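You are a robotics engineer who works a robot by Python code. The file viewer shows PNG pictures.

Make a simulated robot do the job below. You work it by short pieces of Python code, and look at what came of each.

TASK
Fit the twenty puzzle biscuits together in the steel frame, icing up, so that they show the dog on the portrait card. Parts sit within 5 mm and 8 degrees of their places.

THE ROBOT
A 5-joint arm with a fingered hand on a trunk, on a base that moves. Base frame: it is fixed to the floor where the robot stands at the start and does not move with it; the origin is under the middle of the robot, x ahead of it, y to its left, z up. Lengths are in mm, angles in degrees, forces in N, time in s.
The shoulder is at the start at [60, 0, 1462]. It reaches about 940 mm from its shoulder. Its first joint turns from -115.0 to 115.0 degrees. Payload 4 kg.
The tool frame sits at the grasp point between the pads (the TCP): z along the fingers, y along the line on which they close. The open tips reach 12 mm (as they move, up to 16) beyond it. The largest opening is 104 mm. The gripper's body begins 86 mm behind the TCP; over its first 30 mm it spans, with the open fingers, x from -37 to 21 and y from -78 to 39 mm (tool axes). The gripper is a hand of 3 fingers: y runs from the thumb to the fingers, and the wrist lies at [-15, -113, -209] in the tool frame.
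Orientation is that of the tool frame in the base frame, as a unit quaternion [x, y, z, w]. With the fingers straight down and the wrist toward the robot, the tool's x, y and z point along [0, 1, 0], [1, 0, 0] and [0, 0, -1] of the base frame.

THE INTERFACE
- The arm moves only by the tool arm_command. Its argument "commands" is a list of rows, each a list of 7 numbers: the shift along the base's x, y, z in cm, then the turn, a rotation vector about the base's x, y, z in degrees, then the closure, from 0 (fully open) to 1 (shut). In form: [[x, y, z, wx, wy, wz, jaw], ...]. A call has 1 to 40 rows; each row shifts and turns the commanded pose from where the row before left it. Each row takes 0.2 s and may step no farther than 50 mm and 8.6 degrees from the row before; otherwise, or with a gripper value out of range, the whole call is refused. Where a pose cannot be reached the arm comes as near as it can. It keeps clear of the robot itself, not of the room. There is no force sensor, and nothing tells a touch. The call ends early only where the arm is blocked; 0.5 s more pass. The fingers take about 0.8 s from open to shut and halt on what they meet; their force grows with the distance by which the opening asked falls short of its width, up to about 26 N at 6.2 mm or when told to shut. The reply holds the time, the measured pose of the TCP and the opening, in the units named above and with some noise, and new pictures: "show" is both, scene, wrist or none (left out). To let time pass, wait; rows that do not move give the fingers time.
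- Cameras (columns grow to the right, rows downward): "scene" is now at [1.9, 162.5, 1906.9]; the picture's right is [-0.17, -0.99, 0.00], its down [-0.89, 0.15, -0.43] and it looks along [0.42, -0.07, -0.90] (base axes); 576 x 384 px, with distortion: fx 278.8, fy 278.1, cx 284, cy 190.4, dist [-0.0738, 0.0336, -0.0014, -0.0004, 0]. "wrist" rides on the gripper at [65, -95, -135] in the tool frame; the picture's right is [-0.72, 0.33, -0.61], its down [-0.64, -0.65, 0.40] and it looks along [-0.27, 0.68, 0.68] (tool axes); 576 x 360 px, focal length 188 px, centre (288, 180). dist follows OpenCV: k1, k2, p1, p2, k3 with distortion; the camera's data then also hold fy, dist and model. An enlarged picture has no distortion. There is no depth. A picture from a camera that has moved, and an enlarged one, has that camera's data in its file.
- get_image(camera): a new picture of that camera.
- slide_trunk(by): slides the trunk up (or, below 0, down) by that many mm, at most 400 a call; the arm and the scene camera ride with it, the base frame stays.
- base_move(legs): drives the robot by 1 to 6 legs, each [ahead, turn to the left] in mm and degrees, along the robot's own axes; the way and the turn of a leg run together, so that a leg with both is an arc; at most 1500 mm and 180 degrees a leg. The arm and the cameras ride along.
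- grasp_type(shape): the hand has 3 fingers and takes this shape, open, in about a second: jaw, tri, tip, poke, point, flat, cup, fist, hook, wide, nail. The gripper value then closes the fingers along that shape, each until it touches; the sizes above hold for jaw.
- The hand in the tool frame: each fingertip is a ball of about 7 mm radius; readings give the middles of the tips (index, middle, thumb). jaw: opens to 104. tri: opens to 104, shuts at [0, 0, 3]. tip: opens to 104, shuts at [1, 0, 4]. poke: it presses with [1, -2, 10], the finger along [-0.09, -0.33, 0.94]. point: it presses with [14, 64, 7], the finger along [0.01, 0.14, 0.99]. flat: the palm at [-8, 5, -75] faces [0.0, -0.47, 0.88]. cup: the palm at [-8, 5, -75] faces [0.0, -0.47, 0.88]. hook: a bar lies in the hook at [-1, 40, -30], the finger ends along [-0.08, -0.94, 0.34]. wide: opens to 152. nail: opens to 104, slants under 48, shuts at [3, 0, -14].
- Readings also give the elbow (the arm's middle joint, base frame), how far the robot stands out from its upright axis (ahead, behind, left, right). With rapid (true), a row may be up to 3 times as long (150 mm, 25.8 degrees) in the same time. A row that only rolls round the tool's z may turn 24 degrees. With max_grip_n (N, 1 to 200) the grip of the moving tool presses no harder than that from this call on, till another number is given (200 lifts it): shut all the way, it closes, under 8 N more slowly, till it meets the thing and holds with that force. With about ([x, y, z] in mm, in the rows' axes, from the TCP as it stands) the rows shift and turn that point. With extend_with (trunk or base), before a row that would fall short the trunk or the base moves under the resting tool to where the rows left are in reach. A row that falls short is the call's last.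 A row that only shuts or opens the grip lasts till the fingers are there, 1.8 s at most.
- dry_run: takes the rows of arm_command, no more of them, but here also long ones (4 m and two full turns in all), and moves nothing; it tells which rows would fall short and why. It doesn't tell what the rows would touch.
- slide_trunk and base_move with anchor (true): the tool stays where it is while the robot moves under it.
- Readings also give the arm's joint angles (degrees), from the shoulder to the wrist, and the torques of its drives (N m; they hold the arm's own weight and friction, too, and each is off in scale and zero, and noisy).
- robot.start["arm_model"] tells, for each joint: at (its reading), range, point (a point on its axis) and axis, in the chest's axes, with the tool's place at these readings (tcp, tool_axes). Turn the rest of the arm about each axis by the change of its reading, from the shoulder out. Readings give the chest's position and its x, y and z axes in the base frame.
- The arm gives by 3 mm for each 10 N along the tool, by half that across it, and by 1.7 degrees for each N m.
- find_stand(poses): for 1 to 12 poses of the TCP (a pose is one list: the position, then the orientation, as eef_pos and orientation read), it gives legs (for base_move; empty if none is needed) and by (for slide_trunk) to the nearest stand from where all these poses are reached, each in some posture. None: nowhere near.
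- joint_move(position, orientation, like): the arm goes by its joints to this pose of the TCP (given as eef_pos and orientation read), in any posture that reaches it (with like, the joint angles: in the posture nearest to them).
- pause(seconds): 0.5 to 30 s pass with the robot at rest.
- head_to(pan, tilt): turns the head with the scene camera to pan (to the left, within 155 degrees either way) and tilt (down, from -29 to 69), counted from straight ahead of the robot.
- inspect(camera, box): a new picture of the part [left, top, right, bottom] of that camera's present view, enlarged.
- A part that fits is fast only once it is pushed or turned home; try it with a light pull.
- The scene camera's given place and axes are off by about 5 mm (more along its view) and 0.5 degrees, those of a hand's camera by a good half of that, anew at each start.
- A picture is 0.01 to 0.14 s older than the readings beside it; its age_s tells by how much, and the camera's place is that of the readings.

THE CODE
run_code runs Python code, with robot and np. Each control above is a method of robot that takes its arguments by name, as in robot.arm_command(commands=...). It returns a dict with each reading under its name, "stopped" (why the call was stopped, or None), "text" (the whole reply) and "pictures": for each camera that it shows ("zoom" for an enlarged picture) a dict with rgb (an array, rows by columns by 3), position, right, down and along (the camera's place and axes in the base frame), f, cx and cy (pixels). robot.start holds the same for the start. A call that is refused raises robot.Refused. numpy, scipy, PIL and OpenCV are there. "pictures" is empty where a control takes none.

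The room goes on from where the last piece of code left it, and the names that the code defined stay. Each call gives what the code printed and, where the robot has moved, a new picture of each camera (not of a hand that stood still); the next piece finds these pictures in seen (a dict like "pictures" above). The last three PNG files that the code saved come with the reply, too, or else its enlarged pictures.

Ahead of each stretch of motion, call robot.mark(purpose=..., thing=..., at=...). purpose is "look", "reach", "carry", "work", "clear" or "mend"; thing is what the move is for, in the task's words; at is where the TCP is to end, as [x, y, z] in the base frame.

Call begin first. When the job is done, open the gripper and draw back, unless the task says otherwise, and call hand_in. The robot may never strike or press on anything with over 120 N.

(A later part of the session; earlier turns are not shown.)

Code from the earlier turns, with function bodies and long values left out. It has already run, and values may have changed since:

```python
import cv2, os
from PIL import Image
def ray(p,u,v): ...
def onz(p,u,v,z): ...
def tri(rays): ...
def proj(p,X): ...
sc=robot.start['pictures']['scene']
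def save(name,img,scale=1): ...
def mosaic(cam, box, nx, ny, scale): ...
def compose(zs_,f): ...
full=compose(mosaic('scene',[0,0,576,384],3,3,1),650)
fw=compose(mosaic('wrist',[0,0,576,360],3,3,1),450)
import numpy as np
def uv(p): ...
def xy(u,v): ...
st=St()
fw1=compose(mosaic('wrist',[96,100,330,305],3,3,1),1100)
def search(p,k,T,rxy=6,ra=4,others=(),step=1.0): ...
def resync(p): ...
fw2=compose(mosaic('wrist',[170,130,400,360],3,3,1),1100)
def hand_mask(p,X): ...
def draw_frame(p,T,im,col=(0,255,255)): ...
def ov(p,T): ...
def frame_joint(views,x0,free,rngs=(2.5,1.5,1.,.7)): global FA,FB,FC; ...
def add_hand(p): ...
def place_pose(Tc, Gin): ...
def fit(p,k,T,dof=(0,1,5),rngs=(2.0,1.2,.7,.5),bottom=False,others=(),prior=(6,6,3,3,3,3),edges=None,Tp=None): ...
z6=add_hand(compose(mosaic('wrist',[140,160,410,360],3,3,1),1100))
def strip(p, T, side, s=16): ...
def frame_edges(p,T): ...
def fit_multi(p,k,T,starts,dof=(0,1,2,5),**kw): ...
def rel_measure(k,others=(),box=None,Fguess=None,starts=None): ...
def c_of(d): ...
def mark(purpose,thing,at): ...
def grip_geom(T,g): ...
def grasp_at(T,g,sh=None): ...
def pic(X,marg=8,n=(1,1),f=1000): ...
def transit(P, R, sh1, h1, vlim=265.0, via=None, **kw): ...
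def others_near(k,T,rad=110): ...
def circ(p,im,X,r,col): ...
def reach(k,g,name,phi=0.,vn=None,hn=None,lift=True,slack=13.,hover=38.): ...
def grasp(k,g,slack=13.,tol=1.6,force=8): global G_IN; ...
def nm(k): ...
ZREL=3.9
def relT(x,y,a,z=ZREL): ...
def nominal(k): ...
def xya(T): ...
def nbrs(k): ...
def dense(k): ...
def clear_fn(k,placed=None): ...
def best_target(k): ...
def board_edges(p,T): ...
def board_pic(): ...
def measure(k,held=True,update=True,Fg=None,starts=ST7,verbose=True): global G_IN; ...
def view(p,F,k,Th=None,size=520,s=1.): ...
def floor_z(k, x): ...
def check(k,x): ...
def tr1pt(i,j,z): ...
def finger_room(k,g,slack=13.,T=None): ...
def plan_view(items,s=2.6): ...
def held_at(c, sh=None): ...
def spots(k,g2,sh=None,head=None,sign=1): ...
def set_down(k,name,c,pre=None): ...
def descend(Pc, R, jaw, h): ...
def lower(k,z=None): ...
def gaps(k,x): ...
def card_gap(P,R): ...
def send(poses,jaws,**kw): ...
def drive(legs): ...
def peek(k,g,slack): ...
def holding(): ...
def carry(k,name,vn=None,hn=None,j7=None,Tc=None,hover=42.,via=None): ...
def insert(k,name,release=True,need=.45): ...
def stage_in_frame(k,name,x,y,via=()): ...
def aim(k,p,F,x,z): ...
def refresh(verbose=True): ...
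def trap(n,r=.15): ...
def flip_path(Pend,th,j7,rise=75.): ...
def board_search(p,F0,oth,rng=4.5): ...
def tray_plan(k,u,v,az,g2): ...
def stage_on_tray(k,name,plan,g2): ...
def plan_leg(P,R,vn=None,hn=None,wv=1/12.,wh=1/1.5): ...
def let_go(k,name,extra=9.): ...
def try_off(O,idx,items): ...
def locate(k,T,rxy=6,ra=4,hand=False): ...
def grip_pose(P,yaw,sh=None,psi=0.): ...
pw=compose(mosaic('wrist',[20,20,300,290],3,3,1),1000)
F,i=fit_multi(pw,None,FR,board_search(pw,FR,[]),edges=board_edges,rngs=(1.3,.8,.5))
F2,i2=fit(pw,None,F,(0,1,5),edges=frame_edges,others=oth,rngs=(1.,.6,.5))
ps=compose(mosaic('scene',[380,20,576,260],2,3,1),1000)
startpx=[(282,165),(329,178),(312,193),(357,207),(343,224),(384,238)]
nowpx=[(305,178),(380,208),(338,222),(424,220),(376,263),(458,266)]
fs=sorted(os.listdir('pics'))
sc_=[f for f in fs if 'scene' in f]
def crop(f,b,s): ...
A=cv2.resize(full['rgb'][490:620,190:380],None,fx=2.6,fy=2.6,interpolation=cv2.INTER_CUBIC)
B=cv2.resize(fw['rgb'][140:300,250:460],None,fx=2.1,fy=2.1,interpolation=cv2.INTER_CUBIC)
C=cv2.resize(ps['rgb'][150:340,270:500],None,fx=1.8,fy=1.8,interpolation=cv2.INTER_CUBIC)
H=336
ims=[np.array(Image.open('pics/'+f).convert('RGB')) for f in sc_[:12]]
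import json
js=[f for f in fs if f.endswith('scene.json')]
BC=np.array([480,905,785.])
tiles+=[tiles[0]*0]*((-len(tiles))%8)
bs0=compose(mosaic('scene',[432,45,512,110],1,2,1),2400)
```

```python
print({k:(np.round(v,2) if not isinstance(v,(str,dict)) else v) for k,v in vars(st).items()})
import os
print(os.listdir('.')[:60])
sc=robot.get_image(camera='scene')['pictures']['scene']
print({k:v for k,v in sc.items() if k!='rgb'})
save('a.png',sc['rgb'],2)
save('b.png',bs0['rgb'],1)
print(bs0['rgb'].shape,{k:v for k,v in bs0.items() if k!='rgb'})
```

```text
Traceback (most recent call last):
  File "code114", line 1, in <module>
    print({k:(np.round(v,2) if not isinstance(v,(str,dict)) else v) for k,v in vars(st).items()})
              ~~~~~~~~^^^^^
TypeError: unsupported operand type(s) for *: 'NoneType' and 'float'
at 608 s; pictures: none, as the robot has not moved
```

```python
for k,v in vars(st).items(): print(k,v)
import os
print(os.listdir('.')[:60])
sc=robot.get_image(camera='scene')['pictures']['scene']
print({k:v for k,v in sc.items() if k!='rgb'})
save('a.png',sc['rgb'],2)
save('b.png',bs0['rgb'],1)
print(bs0['rgb'].shape,{k:v for k,v in bs0.items() if k!='rgb'})
```

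```text
5136, 4.8857093],
        [5.3653693, 5.2232556, 4.883525 ],
        ...,
        [5.019228 , 4.8513885, 4.498764 ],
        [5.0310965, 4.8613734, 4.505872 ],
        [5.039477 , 4.869004 , 4.5117188]],

       [[5.3709373, 5.226793 , 4.8890343],
        [5.3701153, 5.2265954, 4.8878994],
        [5.3677635, 5.2259116, 4.8854303],
        ...,
        [5.0239854, 4.857366 , 4.5039024],
        [5.035995 , 4.8676405, 4.5115676],
        [5.044433 , 4.8753767, 4.5176272]]],
      shape=(1134, 1519, 3), dtype=float32)), '_g2.5': (array([[[ 0.0000000e+00,  0.0000000e+00,  0.0000000e+00],
        [-8.3646774e-03, -6.4804554e-03, -1.8587112e-03],
        [-1.4810801e-02, -1.1326671e-02, -2.9245615e-03],
        ...,
        [ 3.0372143e-03,  3.3507347e-03,  3.9411783e-03],
        [ 2.1125078e-03,  2.1374226e-03,  2.3291111e-03],
        [ 0.0000000e+00,  0.0000000e+00,  0.0000000e+00]],

       [[ 0.0000000e+00,  0.0000000e+00,  0.0000000e+00],
        [-8.0011487e-03, -6.2321424e-03, -1.8612742e-03],
        [-1.4142454e-02, -1.0869086e-02, -2.9273033e-03],
        ...,
        [ 3.0410290e-03,  3.3565760e-03,  3.9070249e-03],
        [ 2.1064878e-03,  2.1410584e-03,  2.3155212e-03],
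        [ 0.0000000e+00,  0.0000000e+00,  0.0000000e+00]],

       [[ 0.0000000e+00,  0.0000000e+00,  0.0000000e+00],
        [-7.0415139e-03, -5.5808425e-03, -1.8849969e-03],
        [-1.2378514e-02, -9.6690655e-03, -2.9646158e-03],
        ...,
        [ 3.0494928e-03,  3.3690929e-03,  3.8198233e-03],
        [ 2.0890236e-03,  2.1489859e-03,  2.2820830e-03],
        [ 0.0000000e+00,  0.0000000e+00,  0.0000000e+00]],

       ...,

       [[ 0.0000000e+00,  0.0000000e+00,  0.0000000e+00],
        [-3.1554699e-04,  1.3500452e-04,  1.0967255e-05],
        [-5.0050020e-04,  2.2006035e-04,  7.5042248e-05],
        ...,
        [ 1.5322566e-03,  1.0046959e-03, -1.7762184e-05],
        [ 1.0572672e-03,  7.2890520e-04,  1.4579296e-04],
        [ 0.0000000e+00,  0.0000000e+00,  0.0000000e+00]],

       [[ 0.0000000e+00,  0.0000000e+00,  0.0000000e+00],
        [-3.5256147e-04,  1.0263920e-04, -2.6881695e-05],
        [-5.5754185e-04,  1.6438961e-04,  1.3232231e-05],
        ...,
        [ 1.7077327e-03,  1.2092590e-03,  1.6987324e-05],
        [ 1.1468530e-03,  8.3053112e-04,  1.5336275e-04],
        [ 0.0000000e+00,  0.0000000e+00,  0.0000000e+00]],

       [[ 0.0000000e+00,  0.0000000e+00,  0.0000000e+00],
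        [-3.6525726e-04,  9.0360641e-05, -4.2438507e-05],
        [-5.7673454e-04,  1.4340878e-04, -1.2278557e-05],
        ...,
        [ 1.7704964e-03,  1.2843609e-03,  3.0159950e-05],
        [ 1.1786222e-03,  8.6796284e-04,  1.5652180e-04],
        [ 0.0000000e+00,  0.0000000e+00,  0.0000000e+00]]],
      shape=(1134, 1519, 3), dtype=float32), array([[[ 0.0000000e+00,  0.0000000e+00,  0.0000000e+00],
        [ 0.0000000e+00,  0.0000000e+00,  0.0000000e+00],
        [ 0.0000000e+00,  0.0000000e+00,  0.0000000e+00],
        ...,
        [ 0.0000000e+00,  0.0000000e+00,  0.0000000e+00],
        [ 0.0000000e+00,  0.0000000e+00,  0.0000000e+00],
        [ 0.0000000e+00,  0.0000000e+00,  0.0000000e+00]],

       [[-8.3661079e-03, -4.4069290e-03,  3.6649704e-03],
        [-8.0025196e-03, -4.1584969e-03,  3.6623478e-03],
        [-6.9708824e-03, -3.4527779e-03,  3.6571026e-03],
        ...,
        [-4.7683716e-04,  2.6941299e-05, -1.5401840e-04],
        [-4.7969818e-04,  3.6239624e-05, -2.0170212e-04],
        [-4.8542023e-04,  4.0054321e-05, -2.1553040e-04]],

       [[-1.3699532e-02, -7.0726871e-03,  6.4296722e-03],
        [-1.3103485e-02, -6.6699982e-03,  6.4086914e-03],
        [-1.1411905e-02, -5.5243969e-03,  6.3529015e-03],
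        ...,
        [-7.4768066e-04,  1.0681152e-04, -2.0098686e-04],
        [-7.5459480e-04,  1.1801720e-04, -2.7370453e-04],
        [-7.6603889e-04,  1.2207031e-04, -2.9373169e-04]],

       ...,

       [[ 1.3890266e-03,  1.5826225e-03,  1.0876656e-03],
        [ 1.3647079e-03,  1.5625954e-03,  1.0652542e-03],
        [ 1.3024807e-03,  1.5079975e-03,  1.0070801e-03],
        ...,
        [ 4.8813820e-03,  5.6295395e-03,  6.0157776e-03],
        [ 5.0518513e-03,  5.8231354e-03,  6.0415268e-03],
        [ 5.1100254e-03,  5.8875084e-03,  6.0458183e-03]],

       [[ 8.1443787e-04,  9.2148781e-04,  6.3705444e-04],
        [ 8.0156326e-04,  9.0932846e-04,  6.2131882e-04],
        [ 7.7009201e-04,  8.7594986e-04,  5.8031082e-04],
        ...,
        [ 2.6838779e-03,  3.1316280e-03,  3.2649040e-03],
        [ 2.7782917e-03,  3.2439232e-03,  3.2815933e-03],
        [ 2.8102398e-03,  3.2815933e-03,  3.2846928e-03]],

       [[ 0.0000000e+00,  0.0000000e+00,  0.0000000e+00],
        [ 0.0000000e+00,  0.0000000e+00,  0.0000000e+00],
        [ 0.0000000e+00,  0.0000000e+00,  0.0000000e+00],
        ...,
        [ 0.0000000e+00,  0.0000000e+00,  0.0000000e+00],
        [ 0.0000000e+00,  0.0000000e+00,  0.0000000e+00],
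        [ 0.0000000e+00,  0.0000000e+00,  0.0000000e+00]]],
      shape=(1134, 1519, 3), dtype=float32), array([[[4.852449 , 4.7760696, 4.6298866],
        [4.847892 , 4.772524 , 4.6288357],
        [4.835317 , 4.7628326, 4.626166 ],
        ...,
        [4.944242 , 5.0975323, 5.11171  ],
        [4.947244 , 5.1005974, 5.1151047],
        [4.948473 , 5.101803 , 5.116384 ]],

       [[4.847707 , 4.7735295, 4.631836 ],
        [4.8433585, 4.770128 , 4.6307864],
        [4.83138  , 4.7608447, 4.628122 ],
        ...,
        [4.9439793, 5.0975394, 5.1116104],
        [4.9469748, 5.1006103, 5.114982 ],
        [4.9481983, 5.1018186, 5.116253 ]],

       [[4.8353376, 4.766998 , 4.6372194],
        [4.831538 , 4.763968 , 4.6361623],
        [4.821114 , 4.7557473, 4.633478 ],
        ...,
        [4.9433093, 5.097587 , 5.1113763],
        [4.9462833, 5.100673 , 5.1146855],
        [4.947492 , 5.1018867, 5.1159415]],

       ...,

       [[5.3618608, 5.2188916, 4.881763 ],
        [5.361683 , 5.2189646, 4.88176  ],
        [5.3612185, 5.2191567, 4.881785 ],
        ...,
        [5.0111012, 4.84064  , 4.489185 ],
        [5.012612 , 4.841677 , 4.489353 ],
        [5.013238 , 4.842117 , 4.489476 ]],

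       [[5.3630576, 5.2202454, 4.882705 ],
        [5.362858 , 5.2202992, 4.8826776],
        [5.3623405, 5.22044  , 4.882638 ],
        ...,
        [5.0150785, 4.845272 , 4.4940186],
        [5.0167294, 4.846473 , 4.4942036],
        [5.017402 , 4.8469677, 4.494328 ]],

       [[5.3635044, 5.220748 , 4.8830543],
        [5.363297 , 5.2207947, 4.883017 ],
        [5.3627605, 5.220915 , 4.8829517],
        ...,
        [5.0164995, 4.8469415, 4.49573  ],
        [5.0182004, 4.8482027, 4.4959216],
        [5.0188904, 4.8487177, 4.4960465]]],
      shape=(1134, 1519, 3), dtype=float32))}
F [[ 4.68262575e-01  8.83589362e-01  0.00000000e+00  4.86752615e+02]
 [-8.83589362e-01  4.68262575e-01  0.00000000e+00  4.86026973e+02]
 [ 0.00000000e+00  0.00000000e+00  1.00000000e+00  7.65450274e+02]
 [ 0.00000000e+00  0.00000000e+00  0.00000000e+00  1.00000000e+00]]
Th None
tgt [ 95.2444521  -71.33526746  -0.24163483]
rel [[ 9.99921751e-01  1.19605532e-02 -3.66565351e-03  9.50913704e+01]
 [-1.19684187e-02  9.99926104e-01 -2.13134514e-03 -7.04481721e+01]
 [ 3.63989057e-03  2.17505044e-03  9.99991010e-01  1.42386667e+01]
 [ 0.00000000e+00  0.00000000e+00  0.00000000e+00  1.00000000e+00]]
span 57.10437811586778
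['now.json', '.link', '.new', 'a.png', '.mark', 'c.png', '.shown', 'printed.txt', 'pics', 'b.png']
{'position': array([ -92.4,   22.2, 1507.2]), 'right': array([0.992 , 0.1261, 0.    ]), 'down': array([ 0.1139, -0.8961, -0.429 ]), 'along': array([-0.0541,  0.4256, -0.9033]), 'f': 278.8, 'cx': 284.0, 'cy': 190.4, 'fy': 278.1, 'dist': array([-0.0738,  0.0336, -0.0014, -0.0004,  0.    ]), 'model': 'radial', 'age_s': 0.04}
(819, 794, 3) {'position': array([ -92.4,   22.2, 1507.2]), 'right': array([0.992 , 0.1261, 0.    ]), 'down': array([ 0.1139, -0.8961, -0.429 ]), 'along': array([-0.0541,  0.4256, -0.9033]), 'f': 2400, 'cx': -1276.8038574134666, 'cy': 1416.112444292081}
at 610 s; pictures: a.png, b.png
```

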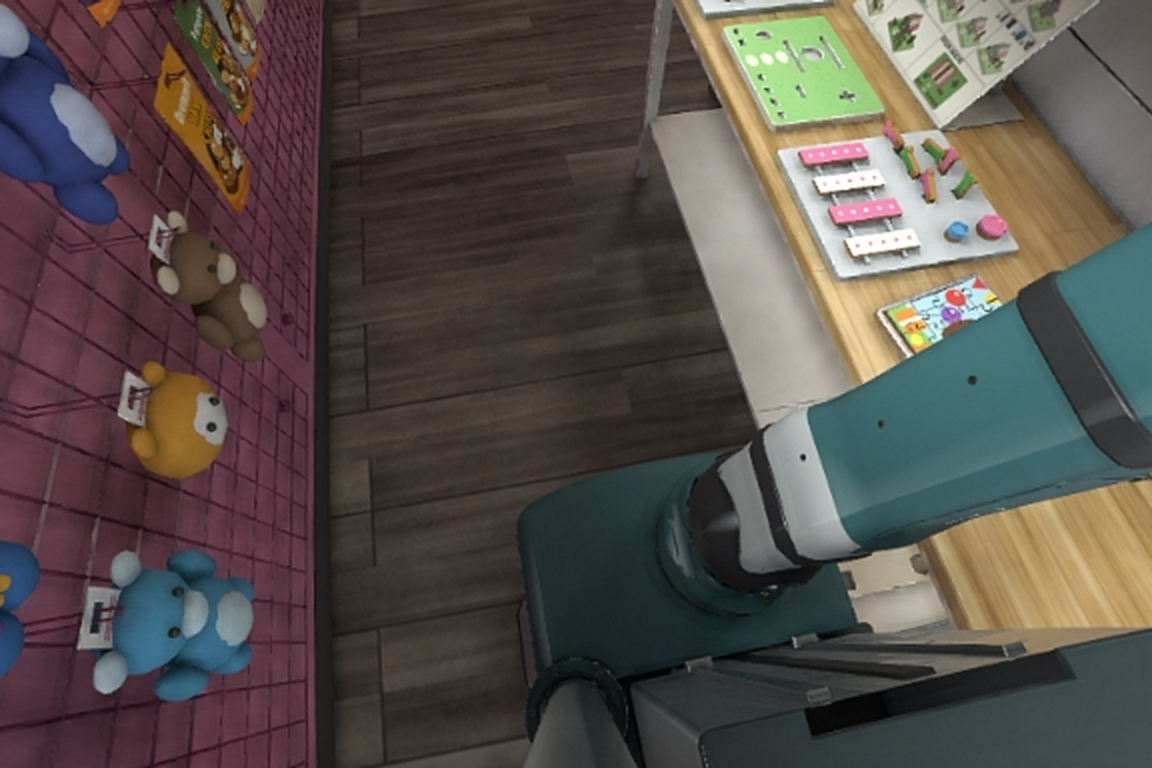

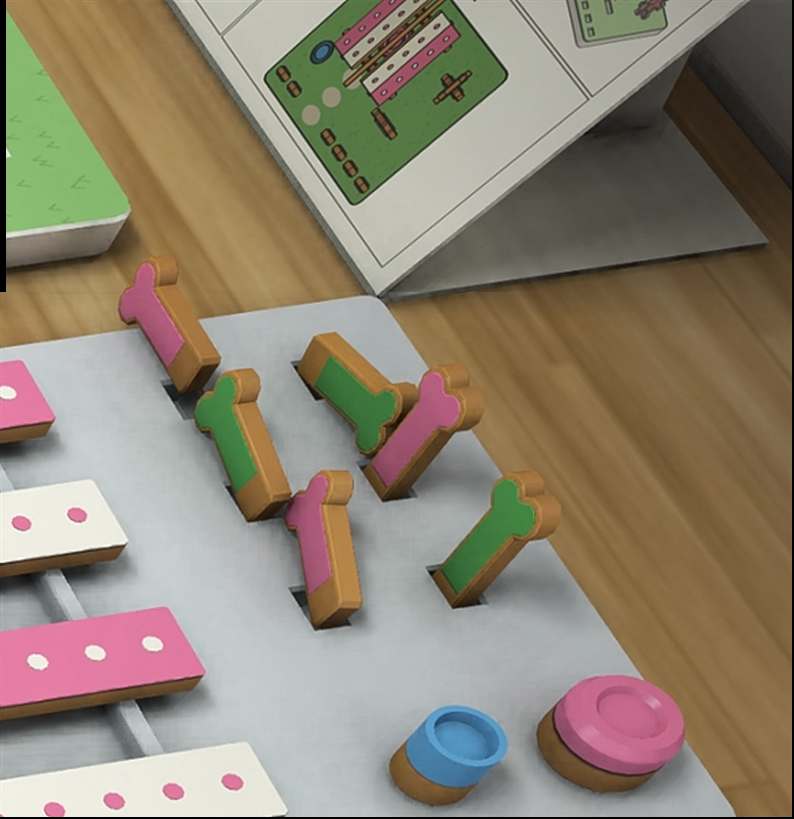

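```python
import json,glob
fs=sorted(glob.glob('pics/*.json'),key=lambda s:(int(os.path.basename(s).split('_')[0]),s))
print(len(fs),fs[:10],fs[-5:])
print(open(fs[0]).read()[:800])
for nm in ['full','fw','fw1','fw2','z6','ps']:
    p=globals()[nm]; print(nm,p['rgb'].shape,np.round(p['position']),np.round(p['along'],2),p['f'], np.round(uv(p['position'])))
def crop(p,C,r=90,size=700):
    q=proj(p,np.array(C))[0]; d=np.linalg.norm(np.array(C)-p['position']); s=p['f']*r/d
    M=np.array([[size/2/s,0,size/2-q[0]*size/2/s],[0,size/2/s,size/2-q[1]*size/2/s]])
    return cv2.warpAffine(p['rgb'],M,(size,size),flags=cv2.INTER_CUBIC)
BC=np.r_[xy(750,295)[:2],790]
save('a.png',np.hstack([crop(full,BC,120),crop(fw,BC,120)]))
save('b.png',np.hstack([crop(fw1,BC,120),crop(fw2,BC,120)]))
save('c.png',z6['rgb'])
```

```text
1744 ['pics/000_scene.json', 'pics/000_wrist.json', 'pics/001_scene.json', 'pics/001_wrist.json', 'pics/002_zoom.json', 'pics/003_zoom.json', 'pics/004_zoom.json', 'pics/005_zoom.json', 'pics/006_zoom.json', 'pics/007_zoom.json'] ['pics/1903_scene.json', 'pics/1903_wrist.json', 'pics/1904_zoom.json', 'pics/1905_zoom.json', 'pics/1906_scene.json']
{"position": [1.9, 162.5, 1906.9], "right": [-0.1696, -0.9855, 0.0002], "down": [-0.8902, 0.1531, -0.429], "along": [0.4228, -0.0729, -0.9033], "f": 278.8, "cx": 284.0, "cy": 190.4, "fy": 278.1, "dist": [-0.0738, 0.0336, -0.0014, -0.0004, 0], "model": "radial", "age_s": 0.039}
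full (935, 1407, 3) [   2.  162. 1907.] [ 0.42 -0.07 -0.9 ] 650 [ 154. -368.]
fw (862, 1379, 3) [ 126.  146. 1098.] [ 0.9   0.32 -0.29] 450 [ 102. -255.]
fw1 (1235, 1615, 3) [ 325.  399. 1037.] [ 0.71  0.18 -0.68] 1100 [283.  11.]
fw2 (1363, 1675, 3) [411. 614. 950.] [ 0.72  0.05 -0.69] 1100 [462. 158.]
z6 (1188, 1737, 3) [393. 618. 918.] [ 0.73  0.07 -0.68] 1100 [471. 142.]
ps (921, 807, 3) [ -92.   22. 1507.] [-0.05  0.43 -0.9 ] 1000 [  49. -500.]
at 610 s; pictures: a.png, b.png, c.png
```

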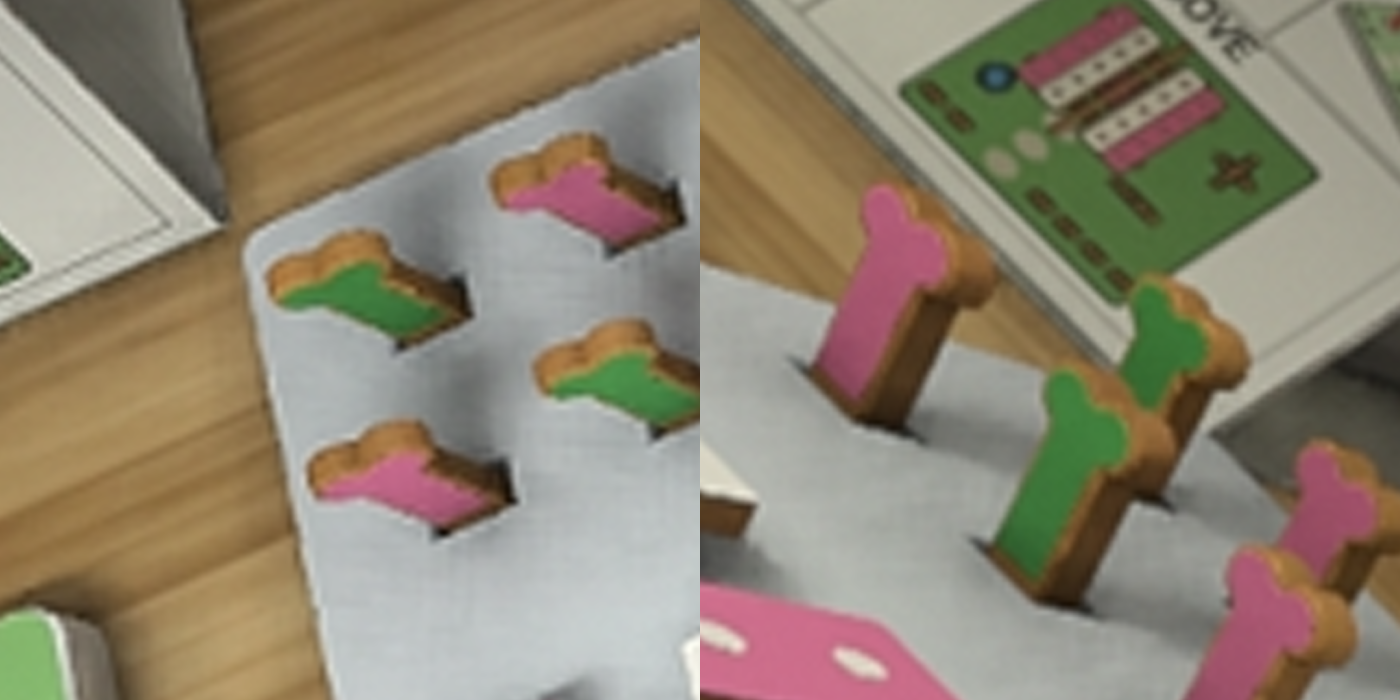

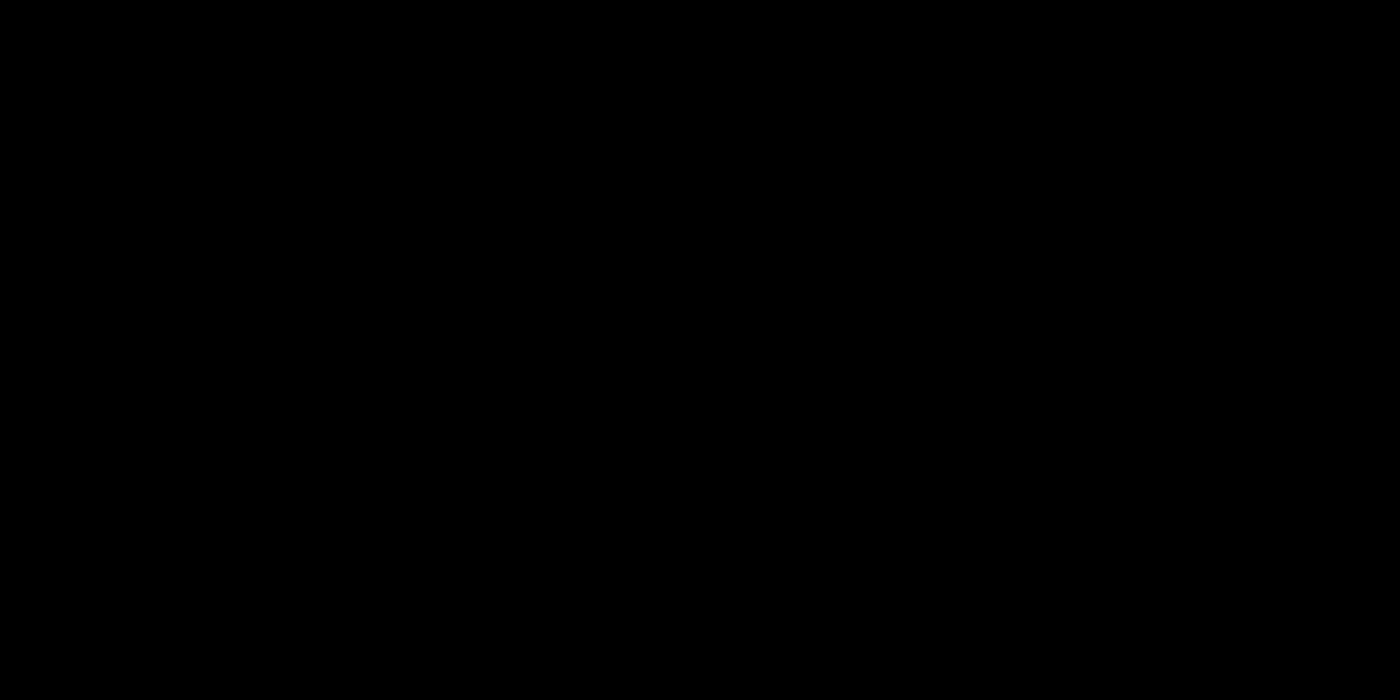

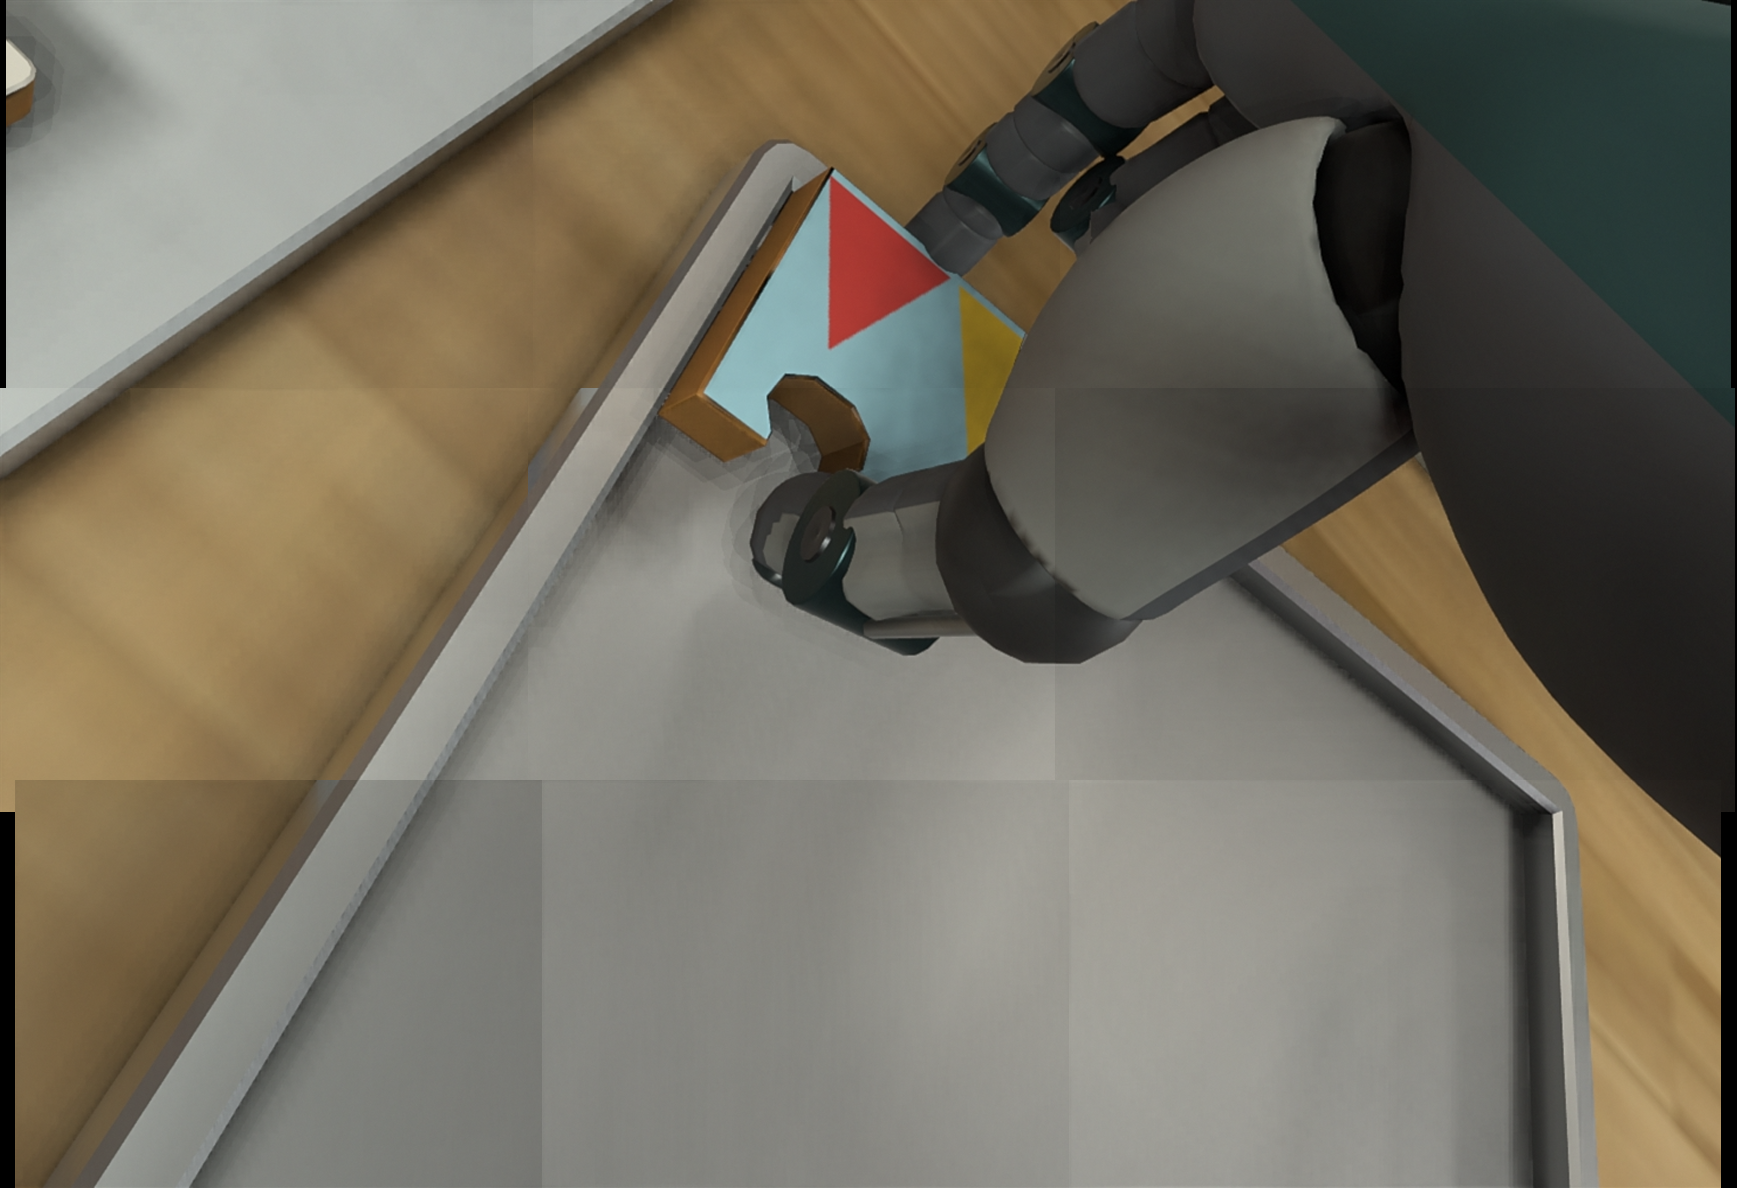

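```python
def load(fn):
    p=json.load(open(fn))
    for k in ('position','right','down','along'): p[k]=np.array(p[k],float)
    if p.get('dist') is not None: p['dist']=np.array(p['dist'],float)
    p['rgb']=np.array(Image.open(fn[:-5]+'.png').convert('RGB')); p['name']=os.path.basename(fn)[:-5]
    return p
BC=np.r_[xy(740,280)[:2],785]
hits=[]
for fn in fs:
    p=json.load(open(fn))
    if 'position' not in p: continue
    for k in ('position','right','down','along'): p[k]=np.array(p[k],float)
    if (BC-p['position'])@p['along']<50: continue
    W,H=Image.open(fn[:-5]+'.png').size
    pp=dict(p);pp['dist']=None
    q=proj(pp,BC)[0]
    if 0<q[0]<W and 0<q[1]<H:
        d=np.linalg.norm(BC-p['position'])
        hits.append((fn,p['f']/d,np.round(uv(p['position'])),round(p['position'][2])))
print(len(hits))
for h in hits: print(h[0][5:-5],round(h[1],2),h[2],h[3],end=' | ')
```

```text
134
000_scene 0.2 [ 154. -368.] 1907 | 000_wrist 0.21 [ 102. -255.] 1098 | 001_scene 0.2 [ 154. -368.] 1907 | 001_wrist 0.21 [ 102. -255.] 1098 | 013_zoom 0.54 [ 154. -368.] 1907 | 019_zoom 0.62 [ 102. -255.] 1098 | 042_scene 0.2 [ 154. -368.] 1907 | 042_wrist 0.21 [ 102. -255.] 1098 | 045_scene 0.2 [ 154. -368.] 1907 | 045_wrist 0.21 [ 102. -255.] 1098 | 086_scene 0.18 [-341. -507.] 1507 | 087_scene 0.18 [-341. -507.] 1507 | 105_scene 0.18 [-341. -507.] 1507 | 121_scene 0.18 [-341. -507.] 1507 | 126_scene 0.18 [-341. -507.] 1507 | 135_scene 0.24 [ 254. -507.] 1507 | 145_scene 0.24 [ 254. -507.] 1507 | 149_scene 0.24 [ 254. -507.] 1507 | 166_scene 0.24 [ 254. -508.] 1507 | 175_scene 0.24 [ 254. -507.] 1507 | 188_scene 0.23 [ 205. -509.] 1507 | 210_scene 0.23 [ 205. -509.] 1507 | 222_scene 0.23 [ 205. -510.] 1507 | 244_scene 0.23 [ 205. -509.] 1507 | 246_scene 0.19 [-296. -517.] 1507 | 259_scene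 0.19 [-297. -517.] 1507 | 263_wrist 0.38 [327.  43.] 914 | 265_scene 0.19 [-296. -517.] 1507 | 265_wrist 0.38 [327.  43.] 914 | 267_scene 0.25 [ 422. -515.] 1507 | 279_scene 0.25 [ 422. -515.] 1507 | 281_scene 0.21 [  -6. -515.] 1507 | 303_scene 0.21 [  -6. -515.] 1507 | 333_scene 0.2 [-111. -514.] 1507 | 337_scene 0.2 [-110. -514.] 1507 | 349_wrist 0.39 [343.  19.] 890 | 351_scene 0.2 [-110. -514.] 1507 | 351_wrist 0.39 [343.  19.] 890 | 353_scene 0.25 [ 458. -508.] 1507 | 362_scene 0.25 [ 458. -508.] 1507 | 364_scene 0.2 [-109. -511.] 1507 | 417_scene 0.2 [-109. -511.] 1507 | 427_scene 0.2 [-109. -511.] 1507 | 429_scene 0.22 [  61. -513.] 1507 | 485_scene 0.22 [  60. -513.] 1507 | 487_scene 0.19 [-299. -513.] 1507 | 491_scene 0.19 [-299. -513.] 1507 | 501_scene 0.23 [ 229. -513.] 1507 | 523_scene 0.23 [ 229. -513.] 1507 | 525_scene 0.19 [-291. -511.] 1507 | 541_scene 0.19 [-291. -511.] 1507 | 554_scene 0.19 [-291. -511.] 1507 | 556_scene 0.24 [ 274. -513.] 1507 | 578_scene 0.24 [ 273. -513.] 1507 | 623_scene 0.24 [ 273. -513.] 1507 | 625_scene 0.2 [-144. -513.] 1507 | 635_scene 0.2 [-142. -513.] 1507 | 637_scene 0.23 [ 230. -512.] 1507 | 704_scene 0.23 [ 227. -512.] 1507 | 717_scene 0.24 [ 260. -509.] 1507 | 773_scene 0.24 [ 261. -509.] 1507 | 775_scene 0.19 [-260. -513.] 1507 | 779_scene 0.19 [-259. -513.] 1507 | 791_scene 0.19 [-259. -513.] 1507 | 793_wrist 0.38 [343.  13.] 925 | 802_wrist 0.38 [343.  15.] 903 | 804_scene 0.19 [-259. -513.] 1507 | 804_wrist 0.38 [343.  15.] 903 | 806_scene 0.25 [ 442. -512.] 1507 | 818_scene 0.25 [ 441. -512.] 1507 | 820_scene 0.2 [-133. -512.] 1507 | 904_scene 0.2 [-133. -512.] 1507 | 927_scene 0.21 [ -10. -513.] 1507 | 1011_scene 0.21 [ -12. -513.] 1507 | 1013_scene 0.2 [-199. -512.] 1507 | 1023_scene 0.2 [-198. -512.] 1507 | 1025_wrist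 0.33 [246.  30.] 914 | 1039_scene 0.24 [ 340. -512.] 1507 | 1042_scene 0.24 [ 340. -512.] 1507 | 1055_scene 0.21 [ -37. -513.] 1507 | 1056_wrist 0.4 [358.  61.] 959 | 1077_scene 0.21 [ -37. -513.] 1507 | 1106_scene 0.21 [ -37. -513.] 1507 | 1108_scene 0.2 [-201. -512.] 1507 | 1119_scene 0.2 [-200. -512.] 1507 | 1124_scene 0.24 [ 251. -510.] 1507 | 1138_scene 0.24 [ 251. -510.] 1507 | 1235_scene 0.24 [ 251. -510.] 1507 | 1237_scene 0.2 [-121. -513.] 1507 | 1240_scene 0.2 [-121. -513.] 1507 | 1253_scene 0.22 [ 116. -512.] 1507 | 1278_scene 0.22 [ 114. -512.] 1507 | 1337_scene 0.22 [  18. -512.] 1507 | 1407_scene 0.22 [  16. -512.] 1507 | 1420_scene 0.21 [ -24. -511.] 1507 | 1476_scene 0.21 [ -23. -511.] 1507 | 1478_scene 0.19 [-217. -512.] 1507 | 1487_scene 0.19 [-216. -512.] 1507 | 1496_scene 0.21 [ -54. -512.] 1507 | 1505_scene 0.21 [ -54. -512.] 1507 | 1511_scene 0.21 [ -54. -512.] 1507 | 1513_scene 0.22 [  79. -512.] 1507 | 1514_wrist 0.41 [407.  23.] 960 | 1522_wrist 0.42 [412.  24.] 936 | 1529_scene 0.22 [  79. -512.] 1507 | 1529_wrist 0.42 [412.  24.] 936 | 1531_wrist 0.43 [412.  24.] 930 | 1539_wrist 0.43 [412.  24.] 930 | 1547_scene 0.18 [-338. -512.] 1507 | 1557_scene 0.18 [-339. -512.] 1507 | 1559_scene 0.23 [ 131. -515.] 1507 | 1607_scene 0.23 [ 131. -515.] 1507 | 1625_scene 0.18 [-344. -514.] 1507 | 1645_scene 0.24 [ 296. -502.] 1507 | 1673_scene 0.24 [ 296. -502.] 1507 | 1688_scene 0.24 [ 296. -502.] 1507 | 1717_scene 0.24 [ 296. -502.] 1507 | 1719_scene 0.2 [-150. -510.] 1507 | 1731_scene 0.2 [-147. -510.] 1507 | 1741_scene 0.21 [ -89. -503.] 1507 | 1750_scene 0.21 [ -91. -504.] 1507 | 1752_scene 0.21 [ -70. -503.] 1507 | 1796_scene 0.21 [ -71. -503.] 1507 | 1818_scene 0.23 [ 107. -500.] 1507 | 1829_scene 0.23 [ 107. -500.] 1507 | 1830_scene 0.22 [  48. -500.]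 1507 | 1852_scene 0.22 [  49. -500.] 1507 | 1886_scene 0.22 [  49. -500.] 1507 | 1897_zoom 0.92 [  49. -500.] 1507 | 1898_zoom 0.94 [  49. -500.] 1507 | 1903_scene 0.22 [  49. -500.] 1507 | 1904_zoom 1.38 [  49. -500.] 1507 | 1905_zoom 1.37 [  49. -500.] 1507 | 1906_scene 0.22 [  49. -500.] 1507 |
at 610 s; pictures: none, as the robot has not moved
```

```python
from PIL import ImageDraw
th=[]
sel=[h for h in hits if 'scene' in h[0] and h[2][0]>150 or 'wrist' in h[0]]
for h in sel:
    p=load(h[0]); im=Image.fromarray(crop(p,BC,130,200)); ImageDraw.Draw(im).text((2,2),p['name'],fill=(255,255,0)); th.append(np.array(im))
while len(th)%9: th.append(np.zeros_like(th[0]))
rows=[np.hstack(th[i:i+9]) for i in range(0,len(th),9)]
save('a.png',np.vstack(rows[:4])); save('b.png',np.vstack(rows[4:]))
save('c.png',np.hstack([crop(load('pics/013_zoom.json'),BC,150),crop(load('pics/019_zoom.json'),BC,150)]))
```

```text
at 610 s; pictures: a.png, b.png, c.png
```

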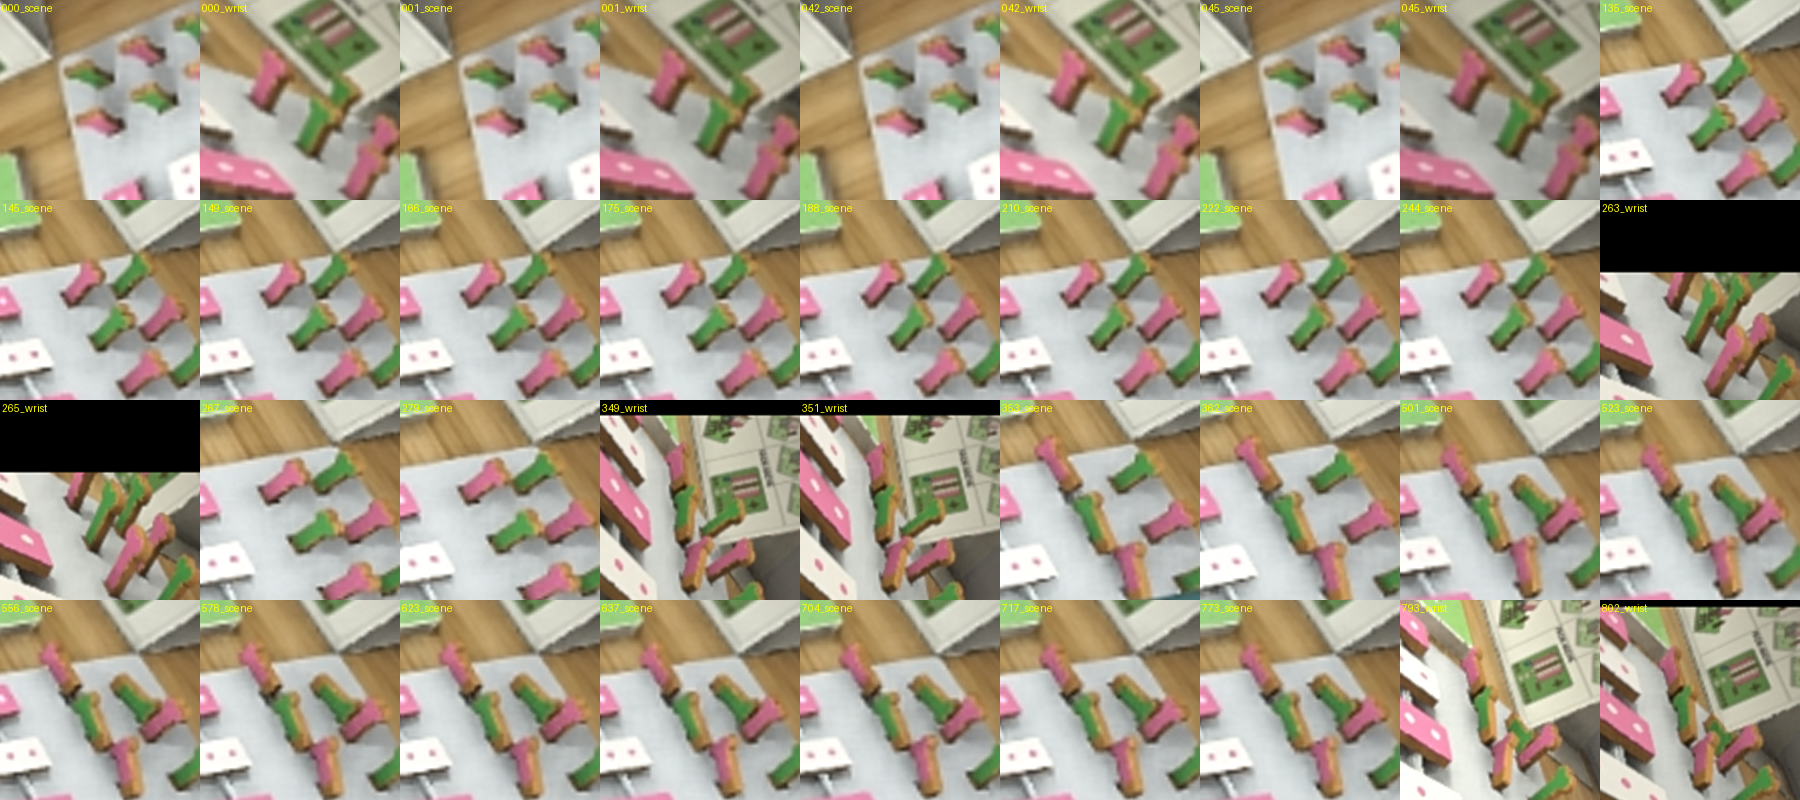

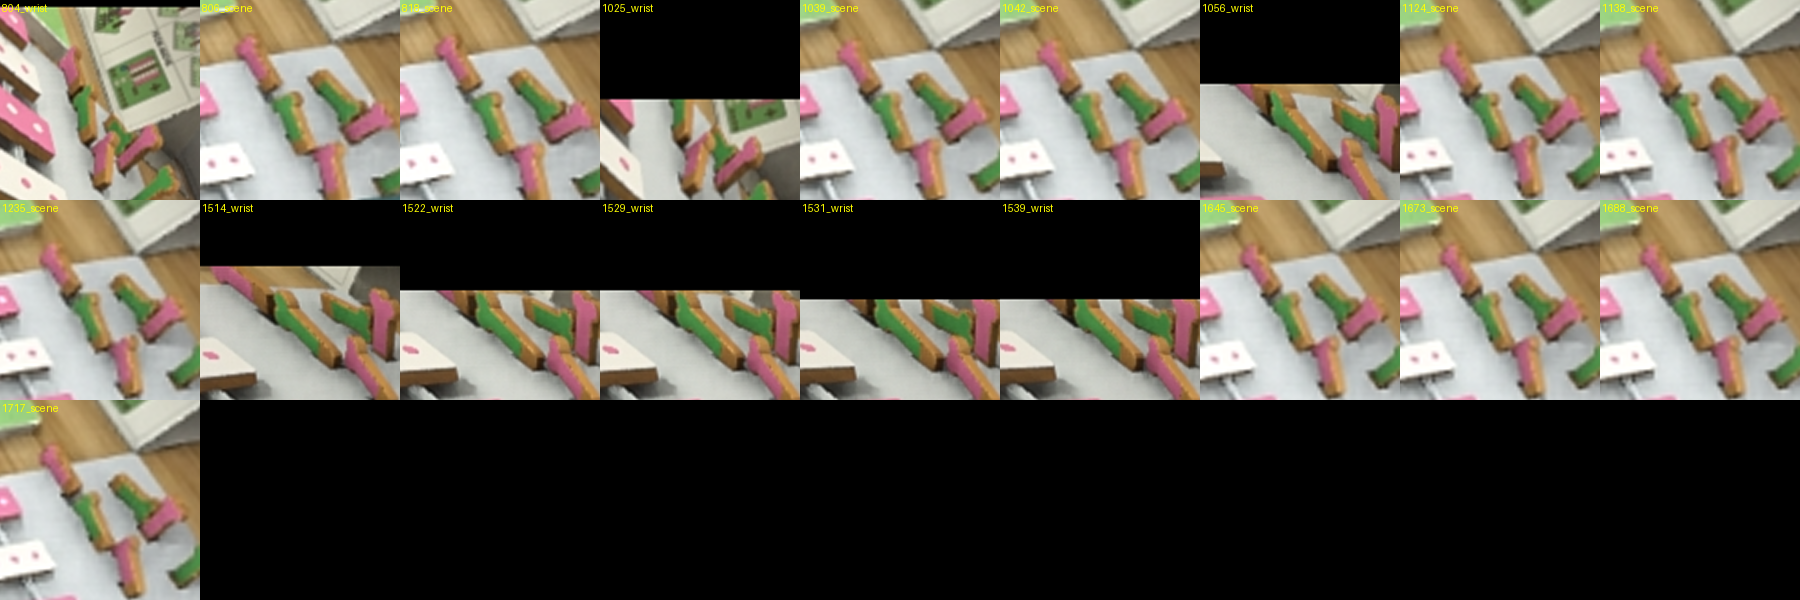

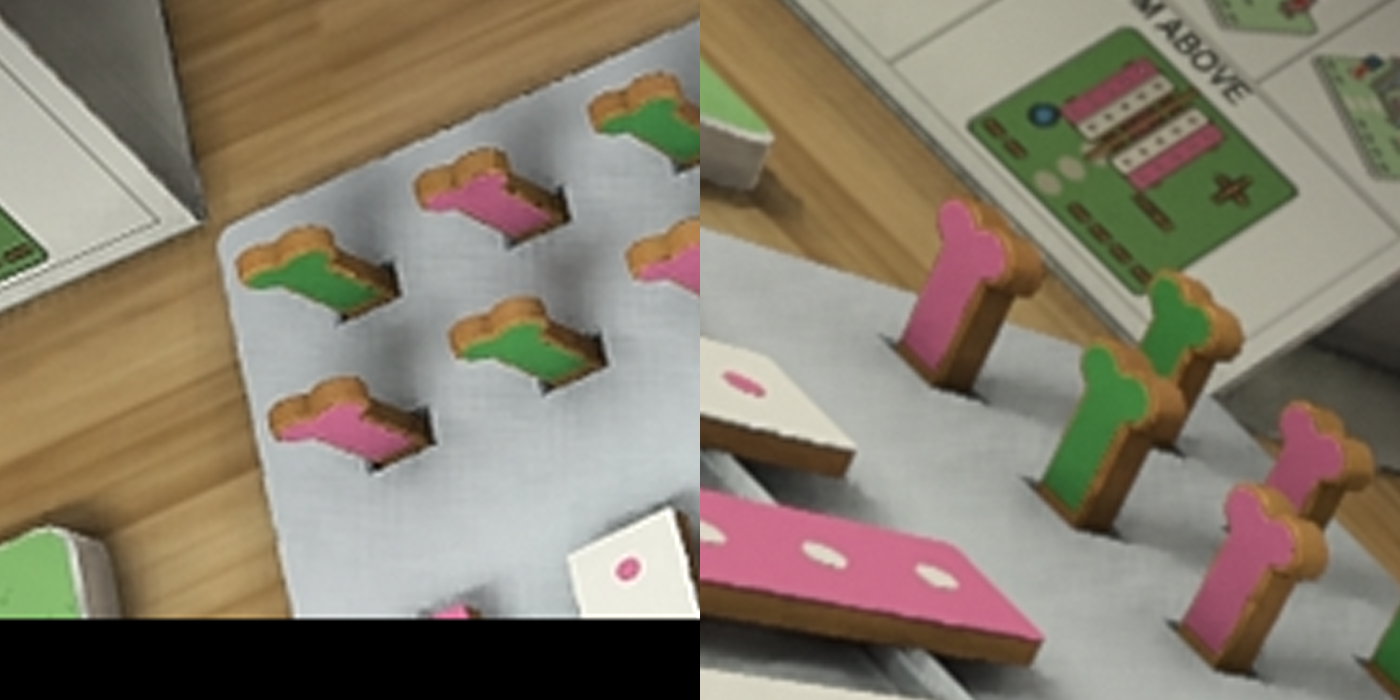

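```python
def grid(img,step=50,scale=1,off=(0,0)):
    im=Image.fromarray(np.ascontiguousarray(img)); im=im.resize((int(im.width*scale),int(im.height*scale)),Image.LANCZOS); d=ImageDraw.Draw(im)
    for x in range(-(off[0]%step),img.shape[1],step):
        d.line([((x+.5)*scale,0),((x+.5)*scale,8)],fill=(255,255,0)); d.text(((x+.5)*scale+2,8),str(x+off[0]),fill=(255,255,0))
    for y in range(-(off[1]%step),img.shape[0],step):
        d.line([(0,(y+.5)*scale),(8,(y+.5)*scale)],fill=(255,255,0)); d.text((10,(y+.5)*scale-4),str(y+off[1]),fill=(255,255,0))
    return np.array(im)
p13=load('pics/013_zoom.json');p19=load('pics/019_zoom.json')
print(p13['rgb'].shape,p19['rgb'].shape)
save('a.png',bs0['rgb'][240:660,100:580],3)
save('b.png',p13['rgb'],2)
save('c.png',p19['rgb'],2)
r=robot.get_image(camera='wrist'); print(r['text'][:1500])
print(robot.start.keys()); print(robot.start['text'][:3000])
```

```text
(384, 576, 3) (360, 576, 3)
taken
dict_keys(['stopped', 'text', 'time', 'eef_pos', 'orientation', 'finger_gap', 'shape', 'fingertips', 'joint angles', 'joint torques', 'elbow', 'trunk travel left (down, up)', 'robot x, y, heading', 'stands out', 'chest position', 'chest axes', 'head pan, tilt', 'pictures', 'arm_model'])
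time: 0.0
eef_pos: [282.0, 181.5, 1021.1]
orientation: [0.454, 0.858, 0.221, 0.094]
finger_gap: 103.5
shape: jaw
fingertips: [[6.0, 57.8, 3.6], [-11.6, 58.5, 4.7], [0.4, -58.6, 2.7]]
joint angles: [-36.0, 92.9, 0.0, 137.4, 0.0, -115.2, 2.5]
joint torques: [-0.41, -12.24, -0.2, 4.27, 0.01, -0.95, 0.01]
elbow: [331.4, 197.7, 1407.4]
trunk travel left (down, up): [-975.0, 15.0]
robot x, y, heading: [-2.8, -1.1, -0.1]
stands out: [417.0, 286.0, 326.0, 326.0]
chest position: [0.1, -0.3, 1463.1]
chest axes: [[1.0, 0.0, 0.0], [0.0, 1.0, -0.0002], [0.0, 0.0002, 1.0]]
head pan, tilt: [-9.8, 64.6]
at 612 s; pictures: a.png, b.png, c.png
```

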